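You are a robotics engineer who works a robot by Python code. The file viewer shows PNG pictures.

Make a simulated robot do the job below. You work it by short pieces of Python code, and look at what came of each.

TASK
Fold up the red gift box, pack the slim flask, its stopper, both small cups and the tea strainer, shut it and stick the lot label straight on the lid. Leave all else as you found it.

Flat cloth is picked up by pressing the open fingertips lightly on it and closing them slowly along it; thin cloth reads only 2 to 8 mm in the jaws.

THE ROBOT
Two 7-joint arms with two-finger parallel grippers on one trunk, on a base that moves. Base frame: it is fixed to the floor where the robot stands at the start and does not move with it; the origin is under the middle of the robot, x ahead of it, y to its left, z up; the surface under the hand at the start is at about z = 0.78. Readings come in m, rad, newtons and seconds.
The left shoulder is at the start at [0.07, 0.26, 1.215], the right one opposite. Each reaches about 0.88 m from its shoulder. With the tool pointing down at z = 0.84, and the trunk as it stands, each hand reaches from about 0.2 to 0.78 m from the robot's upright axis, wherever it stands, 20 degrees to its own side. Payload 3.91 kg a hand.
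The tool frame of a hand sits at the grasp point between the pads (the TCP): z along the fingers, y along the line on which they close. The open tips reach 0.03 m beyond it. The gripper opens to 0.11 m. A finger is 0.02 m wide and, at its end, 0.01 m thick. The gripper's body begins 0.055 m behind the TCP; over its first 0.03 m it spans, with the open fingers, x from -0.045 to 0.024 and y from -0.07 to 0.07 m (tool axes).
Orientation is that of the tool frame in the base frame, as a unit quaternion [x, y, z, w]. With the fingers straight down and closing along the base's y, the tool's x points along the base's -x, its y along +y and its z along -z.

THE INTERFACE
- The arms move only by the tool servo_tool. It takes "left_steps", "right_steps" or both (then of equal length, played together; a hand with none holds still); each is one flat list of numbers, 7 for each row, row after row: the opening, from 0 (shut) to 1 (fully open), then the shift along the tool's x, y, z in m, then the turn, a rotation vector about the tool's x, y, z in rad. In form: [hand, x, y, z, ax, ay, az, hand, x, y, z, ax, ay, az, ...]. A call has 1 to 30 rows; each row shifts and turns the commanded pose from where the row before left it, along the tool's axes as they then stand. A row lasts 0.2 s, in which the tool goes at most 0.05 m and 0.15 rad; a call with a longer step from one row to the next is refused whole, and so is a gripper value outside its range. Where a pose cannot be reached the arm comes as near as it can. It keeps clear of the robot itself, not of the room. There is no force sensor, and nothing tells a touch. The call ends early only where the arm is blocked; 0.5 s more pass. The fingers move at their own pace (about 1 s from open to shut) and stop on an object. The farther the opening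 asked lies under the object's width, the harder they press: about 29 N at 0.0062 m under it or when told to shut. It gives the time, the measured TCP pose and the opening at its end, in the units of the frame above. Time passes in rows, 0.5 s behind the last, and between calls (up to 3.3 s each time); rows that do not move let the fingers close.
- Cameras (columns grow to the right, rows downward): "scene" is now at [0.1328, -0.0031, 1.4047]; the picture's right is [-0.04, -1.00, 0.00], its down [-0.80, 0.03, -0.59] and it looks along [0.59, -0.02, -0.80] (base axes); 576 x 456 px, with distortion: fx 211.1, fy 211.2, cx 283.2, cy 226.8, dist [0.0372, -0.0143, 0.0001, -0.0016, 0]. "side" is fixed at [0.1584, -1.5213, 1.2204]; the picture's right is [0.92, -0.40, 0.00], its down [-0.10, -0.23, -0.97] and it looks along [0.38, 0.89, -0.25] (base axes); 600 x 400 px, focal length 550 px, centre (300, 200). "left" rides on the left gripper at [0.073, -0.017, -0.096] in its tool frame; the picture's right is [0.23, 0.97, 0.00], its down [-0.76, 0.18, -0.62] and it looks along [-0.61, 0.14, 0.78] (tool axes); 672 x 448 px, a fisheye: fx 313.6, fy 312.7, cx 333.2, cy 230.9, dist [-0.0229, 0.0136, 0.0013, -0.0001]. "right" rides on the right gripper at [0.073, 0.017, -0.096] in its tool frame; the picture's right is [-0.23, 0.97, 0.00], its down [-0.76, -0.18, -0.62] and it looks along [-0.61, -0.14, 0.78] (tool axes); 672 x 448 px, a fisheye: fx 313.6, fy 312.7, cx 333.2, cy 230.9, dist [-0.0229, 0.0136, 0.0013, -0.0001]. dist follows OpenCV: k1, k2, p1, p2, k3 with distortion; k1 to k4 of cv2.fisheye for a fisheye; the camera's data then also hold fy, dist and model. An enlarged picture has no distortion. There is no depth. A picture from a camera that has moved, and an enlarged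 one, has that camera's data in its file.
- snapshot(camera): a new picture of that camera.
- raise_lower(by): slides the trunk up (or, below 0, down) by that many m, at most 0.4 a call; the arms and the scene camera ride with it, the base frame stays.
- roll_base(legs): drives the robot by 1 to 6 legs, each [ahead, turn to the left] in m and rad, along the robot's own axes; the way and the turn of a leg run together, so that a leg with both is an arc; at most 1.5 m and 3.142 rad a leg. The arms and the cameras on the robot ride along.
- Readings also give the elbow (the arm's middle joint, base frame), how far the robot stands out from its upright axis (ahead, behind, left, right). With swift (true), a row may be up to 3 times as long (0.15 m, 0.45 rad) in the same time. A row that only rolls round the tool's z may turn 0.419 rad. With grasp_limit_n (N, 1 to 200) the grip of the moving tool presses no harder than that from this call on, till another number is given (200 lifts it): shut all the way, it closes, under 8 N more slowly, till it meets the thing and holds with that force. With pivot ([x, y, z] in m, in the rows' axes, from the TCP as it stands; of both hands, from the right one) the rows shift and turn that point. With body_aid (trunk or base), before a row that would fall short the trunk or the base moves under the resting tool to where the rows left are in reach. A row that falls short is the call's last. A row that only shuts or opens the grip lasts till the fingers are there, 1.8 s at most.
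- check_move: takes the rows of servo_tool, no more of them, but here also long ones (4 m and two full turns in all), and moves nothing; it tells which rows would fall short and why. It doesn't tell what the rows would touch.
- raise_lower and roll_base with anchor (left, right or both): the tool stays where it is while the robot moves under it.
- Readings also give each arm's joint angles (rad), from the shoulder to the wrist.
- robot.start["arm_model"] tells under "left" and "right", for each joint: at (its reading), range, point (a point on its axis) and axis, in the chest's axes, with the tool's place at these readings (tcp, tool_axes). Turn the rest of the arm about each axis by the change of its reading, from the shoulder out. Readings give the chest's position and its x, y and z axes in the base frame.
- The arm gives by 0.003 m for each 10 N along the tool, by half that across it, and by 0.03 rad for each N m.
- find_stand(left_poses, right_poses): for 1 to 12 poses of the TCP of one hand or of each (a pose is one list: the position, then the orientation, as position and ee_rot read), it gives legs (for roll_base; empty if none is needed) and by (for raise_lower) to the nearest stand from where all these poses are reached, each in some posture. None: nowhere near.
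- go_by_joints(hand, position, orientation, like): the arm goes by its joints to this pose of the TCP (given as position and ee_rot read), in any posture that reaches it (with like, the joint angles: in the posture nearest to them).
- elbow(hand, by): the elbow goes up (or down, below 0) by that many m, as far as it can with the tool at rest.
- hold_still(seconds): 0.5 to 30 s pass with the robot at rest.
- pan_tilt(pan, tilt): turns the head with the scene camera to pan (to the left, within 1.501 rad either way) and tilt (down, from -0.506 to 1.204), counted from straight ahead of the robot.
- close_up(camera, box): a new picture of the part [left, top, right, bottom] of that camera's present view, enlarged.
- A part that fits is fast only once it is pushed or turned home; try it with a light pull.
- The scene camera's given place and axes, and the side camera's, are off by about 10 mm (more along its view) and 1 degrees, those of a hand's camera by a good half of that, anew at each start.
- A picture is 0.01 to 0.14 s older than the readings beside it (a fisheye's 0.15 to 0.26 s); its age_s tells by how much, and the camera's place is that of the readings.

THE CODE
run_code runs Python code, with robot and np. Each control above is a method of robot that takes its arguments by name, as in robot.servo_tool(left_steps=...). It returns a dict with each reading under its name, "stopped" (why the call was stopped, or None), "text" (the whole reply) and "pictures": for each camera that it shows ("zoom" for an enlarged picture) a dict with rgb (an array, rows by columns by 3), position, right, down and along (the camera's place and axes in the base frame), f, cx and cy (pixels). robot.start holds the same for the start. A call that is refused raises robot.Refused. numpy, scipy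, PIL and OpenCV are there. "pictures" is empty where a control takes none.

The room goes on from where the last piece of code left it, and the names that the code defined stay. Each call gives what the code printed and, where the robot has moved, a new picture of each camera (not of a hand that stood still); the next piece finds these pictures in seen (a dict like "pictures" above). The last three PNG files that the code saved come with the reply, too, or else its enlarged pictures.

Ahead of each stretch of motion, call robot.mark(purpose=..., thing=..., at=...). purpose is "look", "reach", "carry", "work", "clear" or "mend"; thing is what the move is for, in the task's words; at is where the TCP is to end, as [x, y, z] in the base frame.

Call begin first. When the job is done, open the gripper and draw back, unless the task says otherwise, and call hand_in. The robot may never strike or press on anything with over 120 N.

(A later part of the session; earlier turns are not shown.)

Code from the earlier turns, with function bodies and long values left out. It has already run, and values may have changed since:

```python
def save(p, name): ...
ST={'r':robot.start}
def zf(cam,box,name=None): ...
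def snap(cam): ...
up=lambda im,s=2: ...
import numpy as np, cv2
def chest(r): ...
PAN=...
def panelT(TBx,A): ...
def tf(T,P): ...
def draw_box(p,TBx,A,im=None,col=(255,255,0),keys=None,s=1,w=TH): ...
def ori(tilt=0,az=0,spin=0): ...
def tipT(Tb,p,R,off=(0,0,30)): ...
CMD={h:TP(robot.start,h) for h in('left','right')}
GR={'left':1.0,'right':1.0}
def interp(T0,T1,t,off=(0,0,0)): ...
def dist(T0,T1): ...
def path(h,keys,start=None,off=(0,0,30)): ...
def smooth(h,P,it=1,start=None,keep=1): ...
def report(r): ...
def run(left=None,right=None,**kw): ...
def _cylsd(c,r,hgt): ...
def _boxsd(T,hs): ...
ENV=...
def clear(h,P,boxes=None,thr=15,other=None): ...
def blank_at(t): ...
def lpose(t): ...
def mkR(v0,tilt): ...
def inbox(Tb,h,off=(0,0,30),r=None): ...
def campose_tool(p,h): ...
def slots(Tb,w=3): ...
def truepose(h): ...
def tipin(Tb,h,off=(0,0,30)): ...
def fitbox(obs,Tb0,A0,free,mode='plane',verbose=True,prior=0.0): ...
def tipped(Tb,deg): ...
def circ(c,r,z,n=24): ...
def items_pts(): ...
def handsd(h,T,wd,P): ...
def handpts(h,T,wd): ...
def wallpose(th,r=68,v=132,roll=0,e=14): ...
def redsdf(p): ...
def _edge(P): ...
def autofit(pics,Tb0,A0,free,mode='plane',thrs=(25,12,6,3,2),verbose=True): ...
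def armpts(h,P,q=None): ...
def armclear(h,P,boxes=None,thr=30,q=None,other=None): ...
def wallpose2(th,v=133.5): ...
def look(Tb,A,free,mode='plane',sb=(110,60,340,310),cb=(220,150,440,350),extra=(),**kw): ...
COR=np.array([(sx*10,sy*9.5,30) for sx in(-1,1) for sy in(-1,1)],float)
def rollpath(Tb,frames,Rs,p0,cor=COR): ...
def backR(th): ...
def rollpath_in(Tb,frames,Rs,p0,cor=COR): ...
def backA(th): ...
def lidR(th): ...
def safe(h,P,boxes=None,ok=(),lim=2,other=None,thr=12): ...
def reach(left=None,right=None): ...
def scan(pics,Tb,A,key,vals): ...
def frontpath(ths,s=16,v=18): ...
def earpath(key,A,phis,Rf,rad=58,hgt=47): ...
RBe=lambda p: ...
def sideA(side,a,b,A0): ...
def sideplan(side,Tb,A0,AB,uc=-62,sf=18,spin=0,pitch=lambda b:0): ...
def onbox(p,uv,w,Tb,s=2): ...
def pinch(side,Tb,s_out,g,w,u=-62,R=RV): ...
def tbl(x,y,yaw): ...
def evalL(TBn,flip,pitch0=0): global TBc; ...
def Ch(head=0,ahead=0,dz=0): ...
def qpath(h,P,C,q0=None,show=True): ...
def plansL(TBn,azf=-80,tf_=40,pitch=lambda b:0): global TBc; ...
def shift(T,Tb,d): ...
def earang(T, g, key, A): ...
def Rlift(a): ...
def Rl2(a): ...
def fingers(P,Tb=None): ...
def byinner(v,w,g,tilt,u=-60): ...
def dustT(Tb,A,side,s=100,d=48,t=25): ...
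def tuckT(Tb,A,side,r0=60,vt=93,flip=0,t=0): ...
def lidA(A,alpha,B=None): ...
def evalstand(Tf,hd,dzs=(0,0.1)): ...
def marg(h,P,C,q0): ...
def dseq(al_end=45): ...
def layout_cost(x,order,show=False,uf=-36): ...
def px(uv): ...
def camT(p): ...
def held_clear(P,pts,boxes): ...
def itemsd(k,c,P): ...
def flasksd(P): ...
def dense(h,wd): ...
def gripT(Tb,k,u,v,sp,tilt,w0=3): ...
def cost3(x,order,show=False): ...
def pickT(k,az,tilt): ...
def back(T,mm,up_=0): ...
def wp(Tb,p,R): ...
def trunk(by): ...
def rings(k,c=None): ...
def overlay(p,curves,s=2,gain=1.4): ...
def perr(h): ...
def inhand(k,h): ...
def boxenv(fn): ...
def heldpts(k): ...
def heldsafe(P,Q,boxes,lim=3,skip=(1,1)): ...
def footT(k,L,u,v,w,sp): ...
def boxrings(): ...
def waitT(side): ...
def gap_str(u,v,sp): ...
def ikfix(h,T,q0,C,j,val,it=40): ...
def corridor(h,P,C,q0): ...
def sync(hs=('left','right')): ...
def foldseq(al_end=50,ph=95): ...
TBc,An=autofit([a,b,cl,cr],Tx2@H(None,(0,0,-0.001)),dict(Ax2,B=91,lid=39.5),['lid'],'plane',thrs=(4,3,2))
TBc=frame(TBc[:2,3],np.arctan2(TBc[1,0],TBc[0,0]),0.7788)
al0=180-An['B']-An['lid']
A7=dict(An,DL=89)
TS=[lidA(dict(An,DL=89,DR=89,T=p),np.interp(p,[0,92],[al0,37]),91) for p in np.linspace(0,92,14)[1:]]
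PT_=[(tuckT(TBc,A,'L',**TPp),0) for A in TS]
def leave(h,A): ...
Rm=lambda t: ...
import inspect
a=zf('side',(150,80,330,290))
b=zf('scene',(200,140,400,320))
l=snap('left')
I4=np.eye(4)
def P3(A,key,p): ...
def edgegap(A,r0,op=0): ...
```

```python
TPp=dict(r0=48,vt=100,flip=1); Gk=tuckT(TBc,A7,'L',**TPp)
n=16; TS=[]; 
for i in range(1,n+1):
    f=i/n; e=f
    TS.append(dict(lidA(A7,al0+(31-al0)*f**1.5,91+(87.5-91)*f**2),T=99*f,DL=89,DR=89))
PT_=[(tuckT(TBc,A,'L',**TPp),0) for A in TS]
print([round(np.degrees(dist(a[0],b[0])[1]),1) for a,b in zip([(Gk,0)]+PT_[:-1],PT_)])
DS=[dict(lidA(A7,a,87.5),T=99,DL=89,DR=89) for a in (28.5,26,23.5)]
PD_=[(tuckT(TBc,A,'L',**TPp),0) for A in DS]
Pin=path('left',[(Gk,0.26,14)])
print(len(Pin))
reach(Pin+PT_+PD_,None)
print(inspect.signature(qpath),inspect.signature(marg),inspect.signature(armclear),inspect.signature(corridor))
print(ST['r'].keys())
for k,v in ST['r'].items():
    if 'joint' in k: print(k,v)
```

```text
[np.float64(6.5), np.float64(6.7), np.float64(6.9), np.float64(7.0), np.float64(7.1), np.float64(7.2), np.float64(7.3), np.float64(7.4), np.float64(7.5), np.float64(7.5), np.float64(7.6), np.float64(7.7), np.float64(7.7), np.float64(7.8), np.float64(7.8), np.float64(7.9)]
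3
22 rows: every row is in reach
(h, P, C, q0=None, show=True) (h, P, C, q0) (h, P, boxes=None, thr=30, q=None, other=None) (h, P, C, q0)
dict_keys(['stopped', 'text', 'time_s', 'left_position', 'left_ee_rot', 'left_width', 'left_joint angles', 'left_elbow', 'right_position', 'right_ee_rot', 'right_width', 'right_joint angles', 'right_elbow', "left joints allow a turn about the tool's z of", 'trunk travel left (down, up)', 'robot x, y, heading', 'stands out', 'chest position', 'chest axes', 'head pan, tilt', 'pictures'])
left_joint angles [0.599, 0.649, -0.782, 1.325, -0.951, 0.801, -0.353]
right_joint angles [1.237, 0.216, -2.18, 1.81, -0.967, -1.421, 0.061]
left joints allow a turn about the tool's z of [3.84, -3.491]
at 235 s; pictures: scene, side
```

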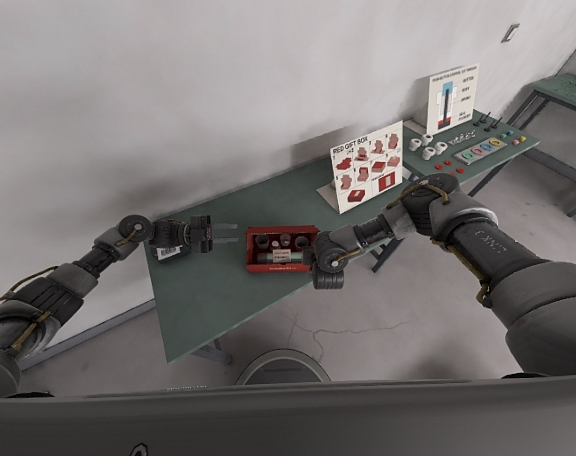

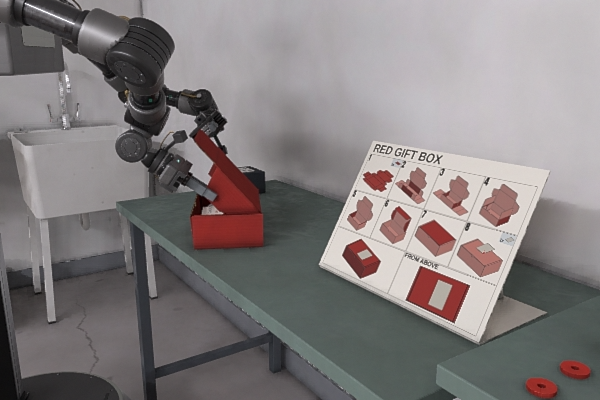

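```python
import types
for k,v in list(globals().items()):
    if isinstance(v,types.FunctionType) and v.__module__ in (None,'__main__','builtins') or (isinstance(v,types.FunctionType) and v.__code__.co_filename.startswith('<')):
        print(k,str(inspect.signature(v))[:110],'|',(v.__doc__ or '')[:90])
print(ENV.keys())
```

```text
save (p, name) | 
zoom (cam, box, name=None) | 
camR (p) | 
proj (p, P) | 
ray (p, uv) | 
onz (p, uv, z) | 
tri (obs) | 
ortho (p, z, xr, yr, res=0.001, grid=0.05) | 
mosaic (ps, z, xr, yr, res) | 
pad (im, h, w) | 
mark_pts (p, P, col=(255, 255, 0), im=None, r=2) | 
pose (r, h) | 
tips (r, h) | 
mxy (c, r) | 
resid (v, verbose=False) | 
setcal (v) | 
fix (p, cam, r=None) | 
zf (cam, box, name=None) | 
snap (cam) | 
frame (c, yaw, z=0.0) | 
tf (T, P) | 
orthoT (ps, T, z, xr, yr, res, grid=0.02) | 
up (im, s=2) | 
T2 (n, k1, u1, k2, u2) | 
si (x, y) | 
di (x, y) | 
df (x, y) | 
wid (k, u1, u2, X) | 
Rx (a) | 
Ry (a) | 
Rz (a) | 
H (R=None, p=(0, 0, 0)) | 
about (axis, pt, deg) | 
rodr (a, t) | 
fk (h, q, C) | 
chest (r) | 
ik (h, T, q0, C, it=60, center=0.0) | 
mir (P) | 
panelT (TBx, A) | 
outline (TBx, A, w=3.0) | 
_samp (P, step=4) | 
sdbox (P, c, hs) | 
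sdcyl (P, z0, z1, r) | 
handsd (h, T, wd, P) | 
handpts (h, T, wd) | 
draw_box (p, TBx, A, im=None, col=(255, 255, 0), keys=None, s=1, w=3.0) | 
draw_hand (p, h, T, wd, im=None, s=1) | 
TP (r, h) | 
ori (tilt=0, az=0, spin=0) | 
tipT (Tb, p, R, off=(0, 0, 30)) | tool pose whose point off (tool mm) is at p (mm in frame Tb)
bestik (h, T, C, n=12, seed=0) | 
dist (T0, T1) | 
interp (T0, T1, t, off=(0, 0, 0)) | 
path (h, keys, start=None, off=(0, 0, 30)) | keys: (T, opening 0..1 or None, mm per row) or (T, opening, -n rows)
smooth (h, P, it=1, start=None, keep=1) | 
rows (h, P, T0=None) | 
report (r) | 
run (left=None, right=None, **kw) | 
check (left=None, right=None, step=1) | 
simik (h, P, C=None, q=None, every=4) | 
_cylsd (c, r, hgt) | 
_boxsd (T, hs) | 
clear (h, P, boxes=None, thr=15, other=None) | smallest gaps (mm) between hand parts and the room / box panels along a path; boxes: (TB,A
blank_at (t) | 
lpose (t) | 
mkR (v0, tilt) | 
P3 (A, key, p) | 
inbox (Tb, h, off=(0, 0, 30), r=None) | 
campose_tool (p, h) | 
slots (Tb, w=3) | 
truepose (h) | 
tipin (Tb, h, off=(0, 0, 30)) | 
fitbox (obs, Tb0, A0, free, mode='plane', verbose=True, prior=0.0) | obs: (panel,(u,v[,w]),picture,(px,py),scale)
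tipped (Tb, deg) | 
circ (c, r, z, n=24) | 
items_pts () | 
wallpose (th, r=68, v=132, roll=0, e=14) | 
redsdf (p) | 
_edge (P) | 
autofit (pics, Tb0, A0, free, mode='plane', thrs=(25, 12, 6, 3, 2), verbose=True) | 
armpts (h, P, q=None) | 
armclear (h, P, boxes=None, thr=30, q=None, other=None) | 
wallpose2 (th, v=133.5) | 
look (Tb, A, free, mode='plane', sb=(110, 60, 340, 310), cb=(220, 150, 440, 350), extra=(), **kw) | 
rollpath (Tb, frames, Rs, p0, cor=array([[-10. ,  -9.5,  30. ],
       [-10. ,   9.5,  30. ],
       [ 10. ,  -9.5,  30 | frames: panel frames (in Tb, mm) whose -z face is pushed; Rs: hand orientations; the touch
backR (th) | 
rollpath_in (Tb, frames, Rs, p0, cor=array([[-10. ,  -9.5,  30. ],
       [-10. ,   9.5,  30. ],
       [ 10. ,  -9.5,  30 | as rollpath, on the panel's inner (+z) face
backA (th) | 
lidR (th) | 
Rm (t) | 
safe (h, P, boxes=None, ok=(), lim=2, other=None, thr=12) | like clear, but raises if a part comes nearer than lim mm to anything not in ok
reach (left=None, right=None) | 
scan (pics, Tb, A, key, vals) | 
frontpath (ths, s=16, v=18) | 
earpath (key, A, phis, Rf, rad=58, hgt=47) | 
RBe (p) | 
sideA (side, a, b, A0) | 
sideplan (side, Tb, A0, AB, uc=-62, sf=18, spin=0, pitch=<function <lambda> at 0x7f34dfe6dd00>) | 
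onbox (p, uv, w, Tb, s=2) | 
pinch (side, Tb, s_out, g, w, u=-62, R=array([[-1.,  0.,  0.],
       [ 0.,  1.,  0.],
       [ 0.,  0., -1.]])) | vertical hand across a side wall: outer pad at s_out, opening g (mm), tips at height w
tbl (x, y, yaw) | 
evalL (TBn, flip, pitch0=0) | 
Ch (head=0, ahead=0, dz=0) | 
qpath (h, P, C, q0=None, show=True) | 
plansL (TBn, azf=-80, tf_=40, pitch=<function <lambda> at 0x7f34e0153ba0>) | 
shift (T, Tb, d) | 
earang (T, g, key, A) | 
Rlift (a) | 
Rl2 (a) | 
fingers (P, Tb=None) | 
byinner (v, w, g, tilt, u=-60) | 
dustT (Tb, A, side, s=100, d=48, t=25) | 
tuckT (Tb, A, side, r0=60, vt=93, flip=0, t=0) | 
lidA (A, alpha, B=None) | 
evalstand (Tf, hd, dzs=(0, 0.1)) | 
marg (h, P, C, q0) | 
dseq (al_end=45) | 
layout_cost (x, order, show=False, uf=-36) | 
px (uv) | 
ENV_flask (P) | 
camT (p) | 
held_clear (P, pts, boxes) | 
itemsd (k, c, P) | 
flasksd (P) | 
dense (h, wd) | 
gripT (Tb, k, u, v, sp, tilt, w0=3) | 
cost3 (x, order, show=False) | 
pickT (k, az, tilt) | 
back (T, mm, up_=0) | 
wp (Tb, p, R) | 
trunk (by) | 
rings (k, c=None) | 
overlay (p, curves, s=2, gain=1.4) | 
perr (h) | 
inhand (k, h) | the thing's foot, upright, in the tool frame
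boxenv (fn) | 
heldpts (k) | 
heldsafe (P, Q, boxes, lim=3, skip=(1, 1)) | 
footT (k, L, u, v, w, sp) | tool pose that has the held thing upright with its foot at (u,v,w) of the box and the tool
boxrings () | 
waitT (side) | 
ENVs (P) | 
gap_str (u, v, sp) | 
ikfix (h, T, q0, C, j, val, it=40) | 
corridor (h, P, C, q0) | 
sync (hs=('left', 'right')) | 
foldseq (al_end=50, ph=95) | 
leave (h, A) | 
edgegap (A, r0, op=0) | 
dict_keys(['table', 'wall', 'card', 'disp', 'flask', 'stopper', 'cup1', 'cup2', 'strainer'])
at 235 s; pictures: none, as the robot has not moved
```

```python
C=chest(ST['r']); qR=np.array(ST['r']['right_joint angles']); qL=np.array(ST['r']['left_joint angles'])
LV=leave('right',An)
print([np.round(tf(np.linalg.inv(TBc),tf(T,[0,0,.03]))*1e3,1) for T,g in LV])
Rb=TBc[:3,:3]
def Rbox(tilt,az,spin): return ori(tilt,az,spin)
A24=DS[-1]; A31=TS[-1]
def lidpt(A,s,v,h=0): return P3(A,'lid',(162.3+s,v,-h))
print(lidpt(A24,138,0),lidpt(A31,138,0))
def planR(tilt,az,spin,v=-10):
    R1=ori(tilt,az,spin)
    W1=shift(LV[-1][0],TBc,(-8,-45,22))
    hov=tipT(TBc,lidpt(A31,138,v)+[0,0,18],R1)
    mid=interp(W1,hov,0.55,(0,0,30)); mid=tipT(np.eye(4),tf(TBc,np.array([-35,-150,215])/1e3)*1e3,mid[:3,:3])
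    P=path('right',[(LV[0][0],LV[0][1],-2),(LV[1][0],LV[1][1],-1),(W1,0.12,30),(mid,0,30),(hov,0,30)])
    return P,R1
for tilt,az,sp in [(0,0,180),(15,0,180),(15,30,180),(20,45,180),(10,20,160),(10,20,200)]:
    P,R1=planR(tilt,az,sp); print(tilt,az,sp,len(P),'z',np.round(R1[:,2],2),'x',np.round(R1[:,0],2)); qpath('right',P,C,qR)
```

```text
[array([ -46.6, -119.5,  132.2]), array([ -66.4, -121.9,  141.6])]
[-41.123    0.     138.8259] [-32.6834   0.     154.7839]
0 0 180 13 z [ 0.  0. -1.] x [ 1. -0.  0.]
   err 0.0044 margin [1.29 0.07 0.51 0.42 0.04 0.01 0.28] q0 [ 1.19  0.27 -2.05  1.84 -1.04 -1.41  0.  ] q1 [ 0.51 -0.25 -0.42  1.44  0.   -2.   -2.66]
15 0 180 13 z [ 0.26  0.   -0.97] x [ 0.97 -0.    0.26]
   err 0.0000 margin [1.32 0.09 0.51 0.42 0.04 0.09 0.66] q0 [ 1.19  0.27 -2.05  1.84 -1.04 -1.41  0.  ] q1 [ 0.4  -0.29 -0.25  1.59 -0.82 -1.9  -2.05]
15 30 180 13 z [ 0.22  0.13 -0.97] x [ 0.97 -0.01  0.22]
   err 0.0000 margin [1.31 0.03 0.51 0.42 0.04 0.13 0.49] q0 [ 1.19  0.27 -2.05  1.84 -1.04 -1.41  0.  ] q1 [ 0.36 -0.35 -0.1   1.63 -0.77 -1.86 -2.23]
20 45 180 13 z [ 0.24  0.24 -0.94] x [ 0.97 -0.03  0.24]
   err 0.0000 margin [1.31 0.02 0.51 0.42 0.04 0.19 0.31] q0 [ 1.19  0.27 -2.05  1.84 -1.04 -1.41  0.  ] q1 [ 0.3  -0.38 -0.02  1.69 -0.67 -1.79 -2.41]
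10 20 160 13 z [ 0.16  0.06 -0.98] x [ 0.93 -0.35  0.13]
   err 0.0000 margin [1.3  0.07 0.51 0.42 0.04 0.05 0.77] q0 [ 1.19  0.27 -2.05  1.84 -1.04 -1.41  0.  ] q1 [ 0.4  -0.34 -0.16  1.56 -0.69 -1.93 -1.89]
10 20 200 13 z [ 0.16  0.06 -0.98] x [0.93 0.34 0.17]
   err 0.0000 margin [1.3  0.03 0.51 0.42 0.04 0.06 0.28] q0 [ 1.19  0.27 -2.05  1.84 -1.04 -1.41  0.  ] q1 [ 0.41 -0.36 -0.11  1.55 -0.8  -1.94 -2.52]
at 235 s; pictures: none, as the robot has not moved
```

```python
am=robot.start['arm_model']
try:
    print([j['range'] for j in am['right']['joints']])
except Exception as e:
    print(str(am['right'])[:900])
for tilt,az,sp in [(30,0,180),(30,-17,180),(35,20,180),(40,45,180),(30,30,150),(35,60,150),(35,70,120),(25,70,90),(40,70,180),(30,-17,150)]:
    P,R1=planR(tilt,az,sp); print(tilt,az,sp,len(P),'z',np.round(R1[:,2],2),'x',np.round(R1[:,0],2)); qpath('right',P,C,qR)
print(np.round(Rb.T@CMD['right'][:3,:3],2))
```

```text
{'at': [1.76749, 0.56025, -1.7921, 1.54479, -1.45997, 0.16947, 2.54678], 'range': [[-1.15192, 2.96706], [-0.40143, 2.56563], [-2.56563, 2.56563], [0.03491, 2.51327], [-1.46608, 1.46608], [-2.00713, 2.00713], [-3.00197, 3.00197]], 'point': [[0.0697, -0.1878, 0.0001], [0.0697, -0.2601, 0.0001], [0.164, -0.3205, 0.0189], [0.4012, -0.4356, 0.0593], [0.5594, -0.2642, 0.0391], [0.5702, -0.2716, -0.0374], [0.5702, -0.2716, -0.0924]], 'axis': [[0.0, -1.0, 0.0], [0.1956, 0.0, -0.9807], [0.8308, -0.5314, 0.1657], [-0.0764, 0.186, 0.9796], [0.8162, -0.5527, 0.1686], [0.5608, 0.828, -0.0006], [-0.0004, -0.0004, -1.0]], 'slides': [False, False, False, False, False, False, False], 'tcp': [0.5701, -0.2716, -0.2274], 'tool_axes': [[-1.0, 0.0005, 0.0004], [0.0005, 1.0, -0.0004], [-0.0004, -0.0004, -1.0]]}
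30 0 180 13 z [ 0.5   0.   -0.87] x [ 0.87 -0.    0.5 ]
   err 0.0000 margin [1.33 0.26 0.51 0.41 0.04 0.27 0.91] q0 [ 1.19  0.27 -2.05  1.84 -1.04 -1.41  0.  ] q1 [ 0.41 -0.07 -0.56  1.72 -0.95 -1.72 -1.65]
30 -17 180 13 z [ 0.48 -0.15 -0.87] x [0.88 0.04 0.48]
   err 0.0000 margin [1.35 0.3  0.51 0.42 0.04 0.14 1.  ] q0 [ 1.19  0.27 -2.05  1.84 -1.04 -1.41  0.  ] q1 [ 0.47 -0.11 -0.64  1.63 -0.91 -1.86 -1.64]
35 20 180 13 z [ 0.54  0.2  -0.82] x [ 0.84 -0.06  0.54]
   err 0.0000 margin [1.32 0.09 0.51 0.41 0.04 0.4  0.77] q0 [ 1.19  0.27 -2.05  1.84 -1.04 -1.41  0.  ] q1 [ 0.37  0.02 -0.52  1.81 -0.99 -1.47 -1.58]
40 45 180 13 z [ 0.45  0.45 -0.77] x [ 0.88 -0.12  0.45]
   err 0.0000 margin [1.74 0.67 0.51 0.4  0.04 0.52 2.02] q0 [ 1.19  0.27 -2.05  1.84 -1.04 -1.41  0.  ] q1 [ 0.7   0.39 -1.    1.82 -0.94 -0.86 -0.98]
30 30 150 13 z [ 0.43  0.25 -0.87] x [ 0.81 -0.53  0.25]
   err 0.0000 margin [1.3  0.03 0.51 0.41 0.04 0.31 0.79] q0 [ 1.19  0.27 -2.05  1.84 -1.04 -1.41  0.  ] q1 [ 0.24 -0.22 -0.19  1.79 -0.81 -1.58 -1.61]
35 60 150 14 z [ 0.29  0.5  -0.82] x [ 0.87 -0.5   0.  ]
   err 0.0137 margin [1.28 0.01 0.51 0.41 0.04 0.25 0.01] q0 [ 1.19  0.27 -2.05  1.84 -1.04 -1.41  0.  ] q1 [ 0.24 -0.39 -0.16  1.78  0.59 -1.71 -2.99]
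35 70 120 16 z [ 0.2   0.54 -0.82] x [ 0.54 -0.76 -0.37]
   err 0.0000 margin [1.26 0.01 0.51 0.41 0.04 0.14 0.24] q0 [ 1.19  0.27 -2.05  1.84 -1.04 -1.41  0.  ] q1 [ 0.33 -0.39 -0.12  1.66  0.9  -1.81 -2.76]
25 70 90 18 z [ 0.14  0.4  -0.91] x [ 0.03 -0.92 -0.4 ]
   err 0.0000 margin [1.28 0.01 0.51 0.41 0.04 0.06 1.15] q0 [ 1.19  0.27 -2.05  1.84 -1.04 -1.41  0.  ] q1 [ 0.31 -0.39 -0.07  1.68  0.14 -1.82 -1.54]
40 70 180 14 z [ 0.22  0.6  -0.77] x [ 0.97 -0.08  0.22]
   err 0.0000 margin [1.74 0.67 0.51 0.41 0.04 0.52 2.1 ] q0 [ 1.19  0.27 -2.05  1.84 -1.04 -1.41  0.  ] q1 [ 0.78  0.41 -0.97  1.65 -1.07 -0.45 -0.9 ]
30 -17 150 13 z [ 0.48 -0.15 -0.87] x [ 0.74 -0.46  0.49]
   err 0.0000 margin [1.37 0.32 0.51 0.42 0.04 0.15 1.32] q0 [ 1.19  0.27 -2.05  1.84 -1.04 -1.41  0.  ] q1 [ 0.47 -0.08 -0.68  1.64 -0.81 -1.85 -1.17]
[[ 0.58 -0.07  0.81]
 [-0.08 -1.   -0.02]
 [ 0.81 -0.06 -0.59]]
at 235 s; pictures: none, as the robot has not moved
```

```python
def pressrows(R1,als,v=-10,s=138,B=87.5):
    Rl=Rb.T@R1
    fr=[panelT(I4,dict(lidA(A7,a,B)))['lid'] for a in als]
    return [(T,0) for T,c in rollpath(TBc,fr,[Rl]*len(als),(162.3+s,v))]
print(np.round(COR,1))
for tilt,az,sp in [(40,45,180),(38,30,210),(38,30,180),(40,20,200),(40,10,190),(45,10,190),(45,-17,163),(40,-17,163),(40,45,225),(40,45,135)]:
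    P,R1=planR(tilt,az,sp); PP=pressrows(R1,[27,23.5,18,12,6,0,-1.5]); print(tilt,az,sp,len(P),'box z',np.round(Rb.T@R1[:,2],2),'y',np.round(Rb.T@R1[:,1],2)); qpath('right',P+PP,C,qR)
```

```text
[[-10.   -9.5  30. ]
 [-10.    9.5  30. ]
 [ 10.   -9.5  30. ]
 [ 10.    9.5  30. ]]
40 45 180 13 box z [ 0.3   0.57 -0.77] y [ 0.37 -0.81 -0.45]
   err 0.0000 margin [1.74 0.67 0.51 0.4  0.04 0.52 1.55] q0 [ 1.19  0.27 -2.05  1.84 -1.04 -1.41  0.  ] q1 [ 0.65  0.42 -1.1   1.58 -0.73 -0.52 -1.45]
38 30 210 13 box z [ 0.42  0.45 -0.79] y [ 0.73 -0.68  0.  ]
   err 0.0001 margin [1.74 0.67 0.51 0.4  0.04 0.52 1.08] q0 [ 1.19  0.27 -2.05  1.84 -1.04 -1.41  0.  ] q1 [ 0.74  0.43 -1.35  1.66 -0.54 -0.72 -1.92]
38 30 180 13 box z [ 0.42  0.45 -0.79] y [ 0.37 -0.88 -0.31]
   err 0.0002 margin [1.56 0.67 0.51 0.41 0.01 0.52 1.61] q0 [ 1.19  0.27 -2.05  1.84 -1.04 -1.41  0.  ] q1 [ 0.75  0.43 -1.36  1.67 -0.55 -0.72 -1.39]
40 20 200 13 box z [ 0.51  0.39 -0.77] y [ 0.6 -0.8  0. ]
   err 0.0001 margin [1.33 0.18 0.51 0.41 0.02 0.49 0.81] q0 [ 1.19  0.27 -2.05  1.84 -1.04 -1.41  0.  ] q1 [ 0.56  0.39 -1.18  1.7  -0.41 -0.91 -2.06]
40 10 190 13 box z [ 0.57  0.29 -0.77] y [ 0.46 -0.89  0.  ]
   err 0.0000 margin [1.34 0.37 0.51 0.4  0.04 0.46 1.07] q0 [ 1.19  0.27 -2.05  1.84 -1.04 -1.41  0.  ] q1 [ 0.75  0.38 -1.5   1.71 -0.29 -1.02 -1.72]
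45 10 190 13 box z [ 0.63  0.32 -0.71] y [ 0.46 -0.89  0.  ]
   err 0.0000 margin [1.41 0.58 0.51 0.4  0.04 0.52 1.42] q0 [ 1.19  0.27 -2.05  1.84 -1.04 -1.41  0.  ] q1 [ 1.01  0.35 -1.98  1.73 -0.   -1.   -1.51]
45 -17 163 13 box z [ 0.71  0.   -0.71] y [ 0. -1.  0.]
   err 0.0000 margin [1.47 0.43 0.51 0.42 0.04 0.17 1.6 ] q0 [ 1.19  0.27 -2.05  1.84 -1.04 -1.41  0.  ] q1 [ 0.94  0.15 -1.77  1.6  -0.71 -1.38 -0.67]
40 -17 163 13 box z [ 0.64  0.   -0.77] y [ 0. -1.  0.]
   err 0.0000 margin [1.42 0.4  0.51 0.42 0.04 0.17 1.45] q0 [ 1.19  0.27 -2.05  1.84 -1.04 -1.41  0.  ] q1 [ 0.82  0.19 -1.55  1.61 -0.71 -1.37 -0.9 ]
40 45 225 14 box z [ 0.3   0.57 -0.77] y [ 0.88 -0.47 -0.  ]
   err 0.0000 margin [1.74 0.67 0.51 0.37 0.04 0.52 1.02] q0 [ 1.19  0.27 -2.05  1.84 -1.04 -1.41  0.  ] q1 [ 0.93  0.46 -1.61  1.6  -0.46 -0.41 -1.99]
40 45 135 14 box z [ 0.3   0.57 -0.77] y [-0.36 -0.68 -0.64]
   err 0.0707 margin [1.26 0.01 0.51 0.4  0.03 0.3  0.01] q0 [ 1.19  0.27 -2.05  1.84 -1.04 -1.41  0.  ] q1 [ 0.13 -0.39 -0.14  1.71  0.49 -1.57 -2.99]
at 235 s; pictures: none, as the robot has not moved
```

```python
RP=ori(42,-17.1,180-17.1); print(np.round(Rb.T@RP,2))
vP=-30
hov=wp(TBc,lidpt(A31,138,vP)+[0,0,16],RP)
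def planR2(w1,w2):
    Rm1=interp(LV[-1][0],hov,0.5)[:3,:3]
    W1=wp(TBc,w1,Rm1); W2=wp(TBc,w2,RP)
    return path('right',[(LV[0][0],LV[0][1],-2),(LV[1][0],LV[1][1],-1),(W1,0.12,22),(W2,0,20),(hov,0,18)])
for w1,w2 in [((-125,-135,175),(-115,-80,215)),((-120,-150,165),(-110,-90,215)),((-110,-170,165),(-110,-110,215)),((-125,-110,170),(-115,-60,215))]:
    P=planR2(w1,w2); print(w1,w2,len(P)); qpath('right',P,C,qR)
```

```text
[[ 0.74 -0.    0.67]
 [-0.   -1.   -0.  ]
 [ 0.67  0.   -0.74]]
(-125, -135, 175) (-115, -80, 215) 17
   err 0.0000 margin [1.36 0.56 0.51 0.27 0.04 0.19 1.38] q0 [ 1.19  0.27 -2.05  1.84 -1.04 -1.41  0.  ] q1 [ 0.6   0.2  -1.02  1.82 -0.9  -1.58 -1.22]
(-120, -150, 165) (-110, -90, 215) 16
   err 0.0000 margin [1.36 0.57 0.51 0.27 0.04 0.22 1.34] q0 [ 1.19  0.27 -2.05  1.84 -1.04 -1.41  0.  ] q1 [ 0.6   0.2  -1.02  1.82 -0.9  -1.58 -1.21]
(-110, -170, 165) (-110, -110, 215) 18
   err 0.0000 margin [1.33 0.6  0.51 0.24 0.04 0.25 1.28] q0 [ 1.19  0.27 -2.05  1.84 -1.04 -1.41  0.  ] q1 [ 0.6   0.2  -1.03  1.82 -0.87 -1.58 -1.24]
(-125, -110, 170) (-115, -60, 215) 16
   err 0.0000 margin [1.39 0.52 0.51 0.32 0.04 0.16 1.44] q0 [ 1.19  0.27 -2.05  1.84 -1.04 -1.41  0.  ] q1 [ 0.6   0.19 -1.01  1.81 -0.92 -1.58 -1.2 ]
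at 235 s; pictures: none, as the robot has not moved
```

```python
PRo=planR2((-128,-125,175),(-118,-70,215))
PRo=[(CMD['right'],18/110)]+PRo[:3]+smooth('right',PRo[3:],start=PRo[2][0])
nwait=5
PLo=[(Gk,0)]*nwait+PT_
Ast=[A7]*nwait+TS
# stretch the right path so that it ends with the fold
print(len(PRo),len(PLo))
while len(PRo)<len(PLo): PRo.append(PRo[-1])
import io,contextlib
for i,((T,g),A) in enumerate(zip(PRo,Ast)):
    f=io.StringIO()
    with contextlib.redirect_stdout(f): 
        sv=CMD['right']; sg=GR['right']; CMD['right']=T; GR['right']=g
        try: clear('right',[(T,g)],(TBc,A),20)
        finally: CMD['right']=sv; GR['right']=sg
    print(i,np.round(tf(np.linalg.inv(TBc),tf(T,[0,0,.03]))*1e3),round(g,2),round(A.get('T',0)),f.getvalue().strip()[:200])
```

```text
Traceback (most recent call last):
  File "code146", line 2, in <module>
    PRo=[(CMD['right'],18/110)]+PRo[:3]+smooth('right',PRo[3:],start=PRo[2][0])
                                        ~~~~~~^^^^^^^^^^^^^^^^^^^^^^^^^^^^^^^^^
ValueError: The truth value of an array with more than one element is ambiguous. Use a.any() or a.all()
at 235 s; pictures: none, as the robot has not moved
```

```python
PRo=planR2((-128,-125,175),(-118,-70,215))
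PRo=[(CMD['right'],18/110)]+PRo[:3]+smooth('right',PRo[3:],start=PRo[2])
nwait=5
PLo=[(Gk,0)]*nwait+PT_
Ast=[A7]*nwait+TS
print(len(PRo),len(PLo))
while len(PRo)<len(PLo): PRo.append(PRo[-1])
import io,contextlib
def rowclear(h,P,As,thr=20,Tb=None):
    Tb=TBc if Tb is None else Tb
    for i,((T,g),A) in enumerate(zip(P,As)):
        f=io.StringIO()
        with contextlib.redirect_stdout(f): 
            sv=CMD[h]; sg=GR[h]; CMD[h]=T; GR[h]=g
            try: clear(h,[(T,g)],(Tb,A),thr)
            finally: CMD[h]=sv; GR[h]=sg
        print(i,np.round(tf(np.linalg.inv(Tb),tf(T,[0,0,.03]))*1e3),round(g,2),round(A.get('T',0)),f.getvalue().strip()[:220])
rowclear('right',PRo,Ast)
```

```text
18 21
0 [ -30. -119.  126.] 0.16 0 right gaps: {'f+/DR': (9.4, 0), 'f-/DR': (5.6, 0), 'cam/T': (19.4, 0)}
1 [ -38. -119.  129.] 0.09 0 right gaps: {'f+/DR': (5.7, 0), 'f-/DR': (0.6, 0)}
2 [ -47. -120.  132.] 0.17 0 right gaps: {'f+/DR': (11.0, 0), 'f-/DR': (4.7, 0)}
3 [ -66. -122.  142.] 0.18 0 right gaps: {'f+/DR': (16.9, 0), 'f-/DR': (8.3, 0)}
4 [ -82. -123.  150.] 0.17 0 right gaps: {}
5 [ -97. -123.  158.] 0.15 6 right gaps: {}
6 [-113. -124.  167.] 0.14 12 right gaps: {}
7 [-124. -121.  175.] 0.12 19 right gaps: {}
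8 [-125. -111.  185.] 0.09 25 right gaps: {}
9 [-123.  -97.  195.] 0.06 31 right gaps: {'f+/T': (18.8, 0), 'f-/T': (18.5, 0)}
10 [-120.  -84.  205.] 0.03 37 right gaps: {'f+/T': (6.8, 0), 'f-/T': (6.8, 0)}
11 [-115.  -72.  211.] 0.0 43 right gaps: {'f+/T': (14.2, 0), 'f-/T': (14.2, 0)}
12 [-104.  -63.  208.] 0.0 50 right gaps: {'f+/T': (16.7, 0), 'f-/T': (16.7, 0)}
13 [-90. -57. 200.] 0.0 56 right gaps: {'f+/T': (17.5, 0), 'f-/T': (17.5, 0)}
14 [-75. -50. 193.] 0.0 62 right gaps: {'f+/T': (14.5, 0), 'f-/T': (14.5, 0)}
15 [-61. -43. 186.] 0.0 68 right gaps: {'f+/lid': (13.5, 0), 'f-/lid': (13.5, 0), 'f+/T': (8.0, 0), 'f-/T': (8.0, 0)}
16 [-47. -37. 178.] 0.0 74 right gaps: {'f+/lid': (-0.7, 0), 'f-/lid': (-0.7, 0), 'f+/T': (-1.8, 0), 'f-/T': (-1.8, 0)}
17 [-33. -30. 171.] 0.0 80 right gaps: {'f+/lid': (-5.5, 0), 'f-/lid': (-5.5, 0), 'f+/T': (-5.3, 0), 'f-/T': (-5.2, 0)}
18 [-33. -30. 171.] 0.0 87 right gaps: {'f+/lid': (-3.0, 0), 'f-/lid': (-3.0, 0), 'f+/T': (-1.3, 0), 'f-/T': (-1.3, 0)}
19 [-33. -30. 171.] 0.0 93 right gaps: {'f+/lid': (-0.1, 0), 'f-/lid': (-0.1, 0), 'f+/T': (2.7, 0), 'f-/T': (2.7, 0)}
20 [-33. -30. 171.] 0.0 99 right gaps: {'f+/lid': (4.0, 0), 'f-/lid': (4.0, 0), 'f+/T': (6.8, 0), 'f-/T': (6.8, 0)}
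at 235 s; pictures: none, as the robot has not moved
```

```python
hov=wp(TBc,lidpt(A31,140,vP)+[-6,0,26],RP)
Rm1=interp(LV[-1][0],hov,0.5)[:3,:3]
st=(CMD['right'],18/110)
head=path('right',[(LV[0][0],LV[0][1],-2),(LV[1][0],LV[1][1],-1)],start=st)
tail=path('right',[(wp(TBc,(-130,-125,180),Rm1),0.12,-5),(wp(TBc,(-118,-75,226),RP),0.03,-5),(hov,0,-7)],start=head[-1])
PRo=[st]+head+smooth('right',tail,start=head[-1])
print(len(PRo),len(PLo))
rowclear('right',PRo,Ast,15)
rowclear('left',PLo[4:]+PD_,Ast[4:]+DS,8)
qpath('right',PRo,C,qR)
safe('left',Pin,(TBc,A7),ok=('T',))
```

```text
21 21
0 [ -30. -119.  126.] 0.16 0 right gaps: {'f+/DR': (9.4, 0), 'f-/DR': (5.6, 0)}
1 [ -38. -119.  129.] 0.17 0 right gaps: {'f+/DR': (10.2, 0), 'f-/DR': (5.1, 0)}
2 [ -47. -120.  132.] 0.17 0 right gaps: {'f+/DR': (11.0, 0), 'f-/DR': (4.7, 0)}
3 [ -66. -122.  142.] 0.18 0 right gaps: {'f-/DR': (8.3, 0)}
4 [ -79. -123.  149.] 0.17 0 right gaps: {}
5 [ -92. -123.  157.] 0.16 6 right gaps: {}
6 [-105. -124.  165.] 0.14 12 right gaps: {}
7 [-117. -124.  172.] 0.13 19 right gaps: {}
8 [-126. -122.  180.] 0.12 25 right gaps: {}
9 [-128. -115.  189.] 0.1 31 right gaps: {}
10 [-125. -105.  198.] 0.08 37 right gaps: {'f+/T': (12.5, 0), 'f-/T': (9.6, 0)}
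11 [-123.  -95.  208.] 0.07 43 right gaps: {}
12 [-120.  -85.  217.] 0.05 50 right gaps: {}
13 [-116.  -76.  222.] 0.03 56 right gaps: {}
14 [-107.  -69.  220.] 0.03 62 right gaps: {}
15 [-96. -62. 213.] 0.02 68 right gaps: {}
16 [-85. -56. 207.] 0.02 74 right gaps: {}
17 [-74. -49. 201.] 0.01 80 right gaps: {}
18 [-63. -43. 194.] 0.01 87 right gaps: {}
19 [-51. -36. 188.] 0.0 93 right gaps: {'f+/lid': (13.9, 0), 'f-/lid': (13.9, 0), 'f+/T': (13.9, 0), 'f-/T': (13.9, 0)}
20 [-40. -30. 182.] 0.0 99 right gaps: {'f+/lid': (9.6, 0), 'f-/lid': (9.6, 0), 'f+/T': (9.6, 0), 'f-/T': (9.6, 0)}
0 [-55. 100. 240.] 0 0 left gaps: {'f+/T': (-1.5, 0), 'f-/T': (-1.5, 0)}
1 [-59. 100. 236.] 0 6 left gaps: {'f+/T': (-1.5, 0), 'f-/T': (-1.5, 0)}
2 [-64. 100. 230.] 0 12 left gaps: {'f+/T': (-1.5, 0), 'f-/T': (-1.5, 0)}
3 [-68. 100. 224.] 0 19 left gaps: {'f+/T': (-1.5, 0), 'f-/T': (-1.5, 0)}
4 [-72. 100. 218.] 0 25 left gaps: {'f+/T': (-1.5, 0), 'f-/T': (-1.5, 0)}
5 [-76. 100. 210.] 0 31 left gaps: {'f+/T': (-1.5, 0), 'f-/T': (-1.5, 0)}
6 [-79. 100. 202.] 0 37 left gaps: {'f+/T': (-1.5, 0), 'f-/T': (-1.5, 0)}
7 [-81. 100. 194.] 0 43 left gaps: {'f+/T': (-1.5, 0), 'f-/T': (-1.5, 0)}
8 [-83. 100. 185.] 0 50 left gaps: {'f+/T': (-1.5, 0), 'f-/T': (-1.5, 0)}
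9 [-84. 100. 177.] 0 56 left gaps: {'f+/T': (-1.5, 0), 'f-/T': (-1.5, 0)}
10 [-84. 100. 168.] 0 62 left gaps: {'f+/T': (-1.5, 0), 'f-/T': (-1.5, 0)}
11 [-84. 100. 159.] 0 68 left gaps: {'f+/T': (-1.5, 0), 'f-/T': (-1.5, 0)}
12 [-82. 100. 151.] 0 74 left gaps: {'f+/T': (-1.5, 0), 'f-/T': (-1.5, 0)}
13 [-80. 100. 142.] 0 80 left gaps: {'f+/T': (-1.5, 0), 'f-/T': (-1.5, 0)}
14 [-77. 100. 134.] 0 87 left gaps: {'f+/T': (-1.5, 0), 'f-/T': (-1.5, 0)}
15 [-74. 100. 127.] 0 93 left gaps: {'f-/DL': (5.0, 0), 'f+/T': (-1.5, 0), 'f-/T': (-1.5, 0)}
16 [-70. 100. 120.] 0 99 left gaps: {'f-/DL': (2.0, 0), 'f+/T': (-1.5, 0), 'f-/T': (-1.5, 0)}
17 [-71. 100. 113.] 0 99 left gaps: {'f-/DL': (2.0, 0), 'f+/T': (-1.5, 0), 'f-/T': (-1.5, 0)}
18 [-72. 100. 106.] 0 99 left gaps: {'f-/DL': (2.0, 0), 'f+/T': (-1.5, 0), 'f-/T': (-1.5, 0), 'f-/SL': (7.7, 0), 'f-/ML': (7.7, 0), 'f-/IL': (7.8, 0)}
19 [-73. 100.  99.] 0 99 left gaps: {'f+/F': (7.5, 0), 'f+/FL': (6.8, 0), 'f-/FL': (3.2, 0), 'f-/DL': (2.0, 0), 'f+/T': (-1.5, 0), 'f-/T': (-1.5, 0), 'f+/SL': (4.9, 0), 'f-/SL': (1.3, 0), 'f+/ML': (4.8, 0), 'f-/ML': (1.3, 0), 'f+/IL': (4.9, 0), 
   err 0.0000 margin [1.36 0.55 0.42 0.25 0.04 0.17 1.34] q0 [ 1.22  0.23 -2.15  1.81 -0.97 -1.42  0.04] q1 [ 0.55  0.18 -0.96  1.87 -0.85 -1.63 -1.33]
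left gaps: {}
at 235 s; pictures: none, as the robot has not moved
```

```python
robot.mark(purpose='reach',thing='tuck flap of the red gift box',at=[float(x) for x in Gk[:3,3]])
r=run(Pin+[(Gk,0)],None)
print(np.round(perr('left')*1e3,1),np.round(tipin(TBc,'left'),1))
a=zf('side',(150,80,330,290)); l=snap('left')
save(draw_box(a,TBc,A7,s=2),'a.png'); save(draw_box(l,TBc,A7,s=2),'c.png')
```

```text
t=236.6 stopped=None chest z 1.373
 left pos [ 0.5212 -0.0321  1.0204] err(mm) [-0.6 -1.   1.6] rot(deg) [0.3 0.2 0.5] w 0.0020 q [ 0.6   0.59 -0.79  1.33 -0.92  0.74 -0.34] elbow [0.39 0.35 1.11]
 right pos [ 0.4491 -0.2712  0.921 ] err(mm) [-0.5 -2.3 -1.4] rot(deg) [-0.5 -0.3  0.5] w 0.0021 q [ 1.24  0.22 -2.18  1.81 -0.97 -1.42  0.06] elbow [ 0.31 -0.43  1.23]
[-2.  -0.2  2.1] [-56.4  99.2 241.9]
at 237 s; pictures: scene, left, side, a.png, c.png
```

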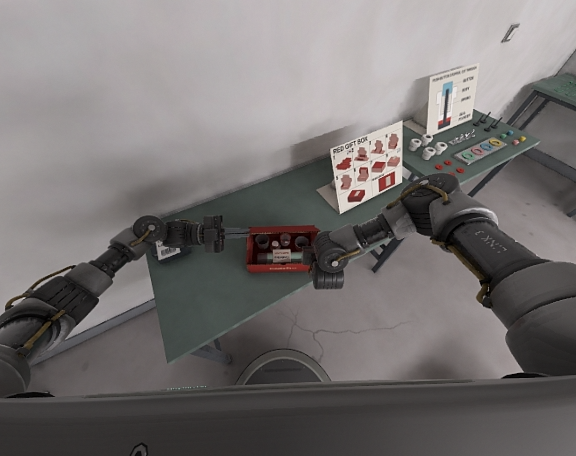

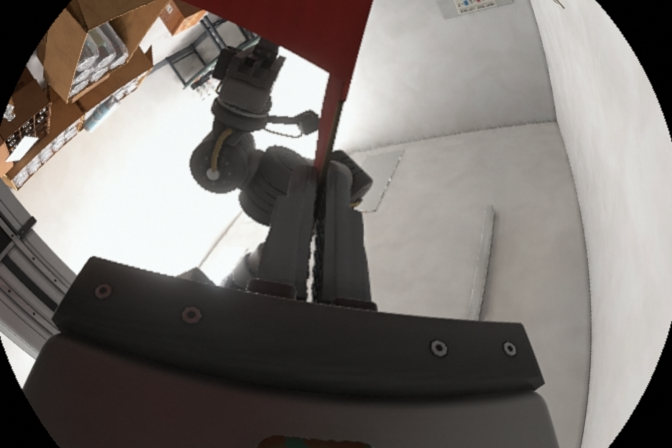

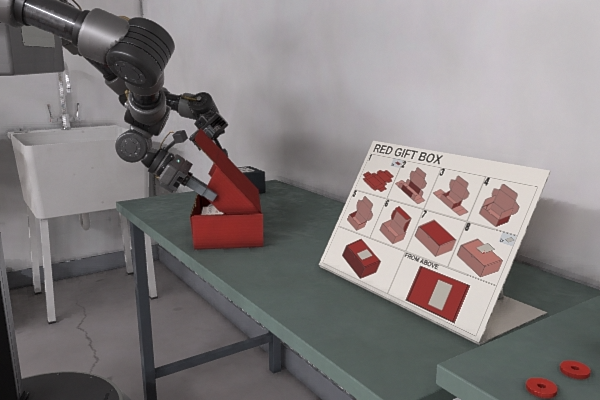

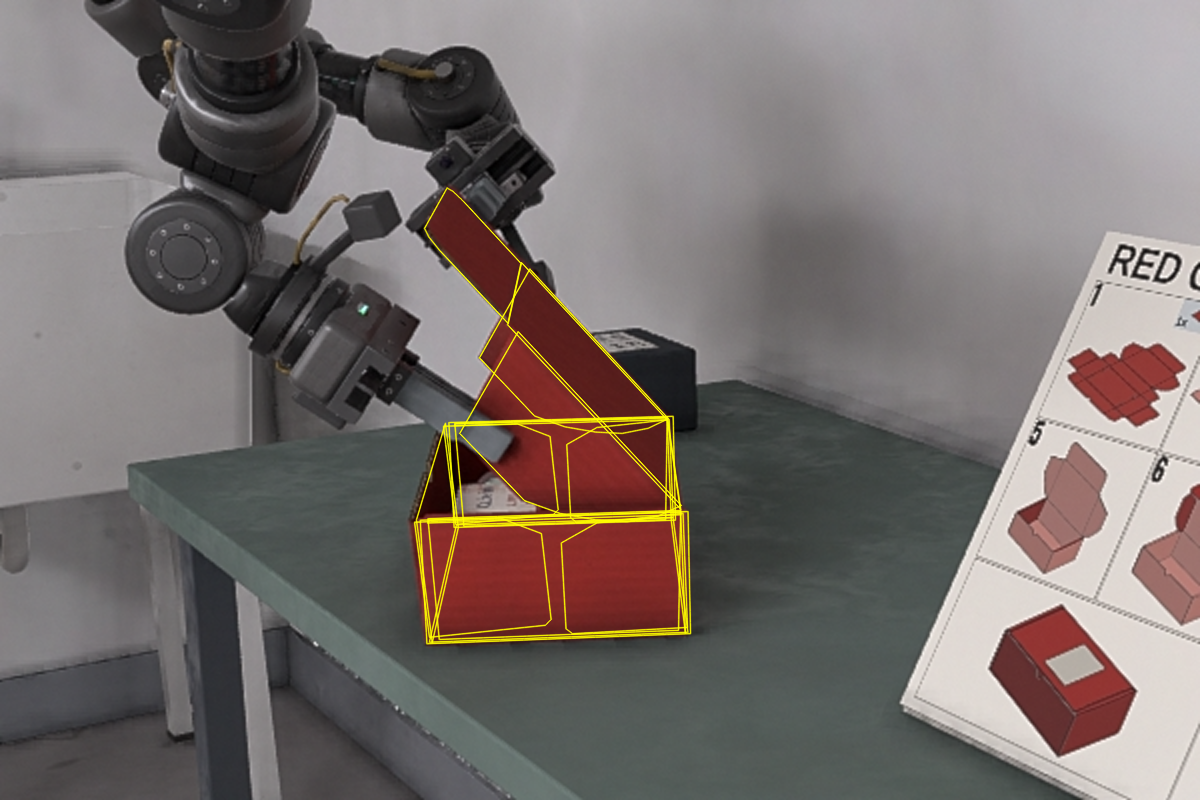

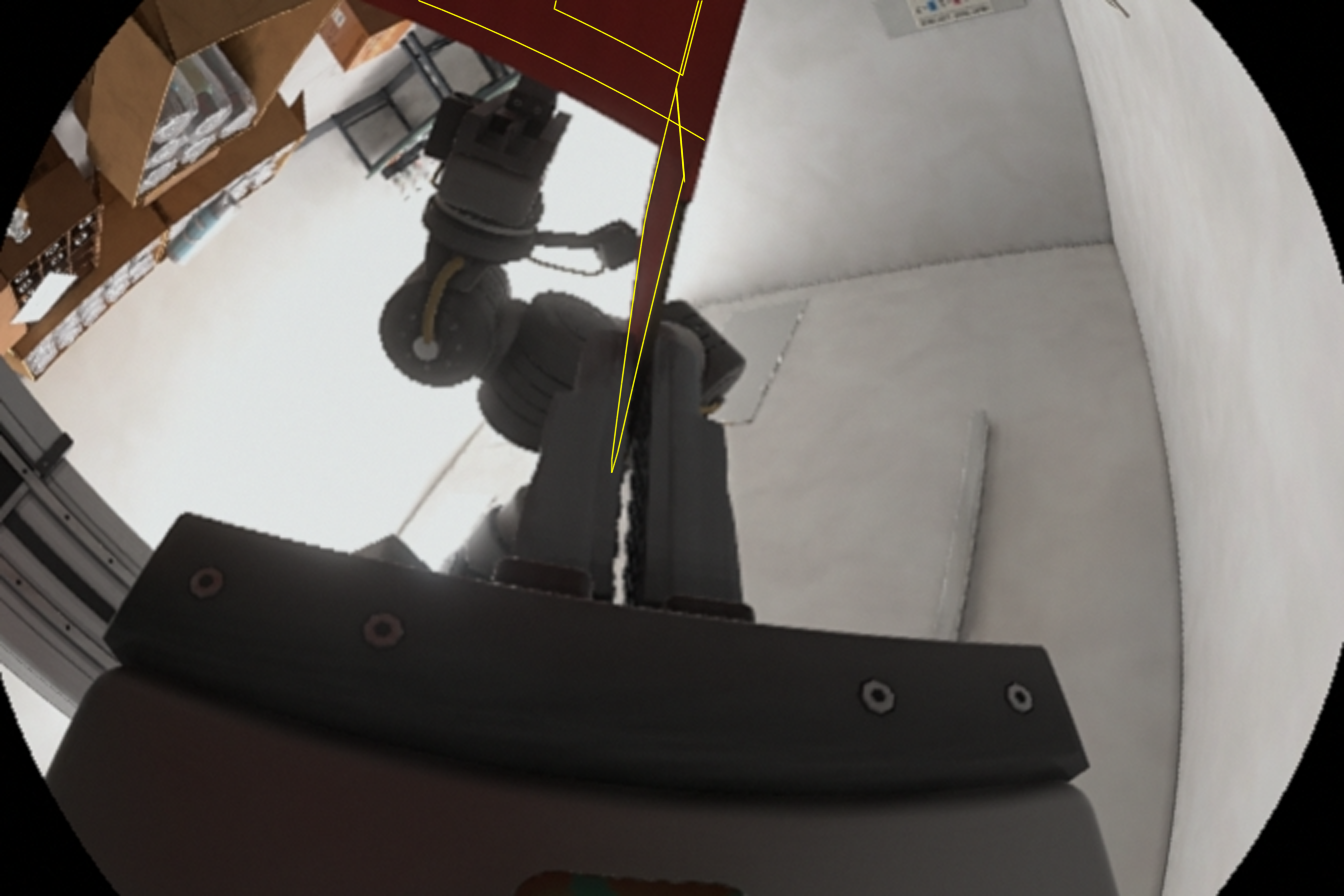

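```python
z=zf('left',(250,10,430,190))
im=draw_box(z,TBc,A7,s=2,keys=['T','lid','DL'],w=0.0)
im2=np.clip((z['rgb'].astype(float)/255)**0.6*255,0,255).astype(np.uint8)
save(im,'a.png'); save(up(im2,2),'b.png'); print(z['rgb'].shape)
```

```text
(672, 672, 3)
at 237 s; pictures: a.png, b.png
```

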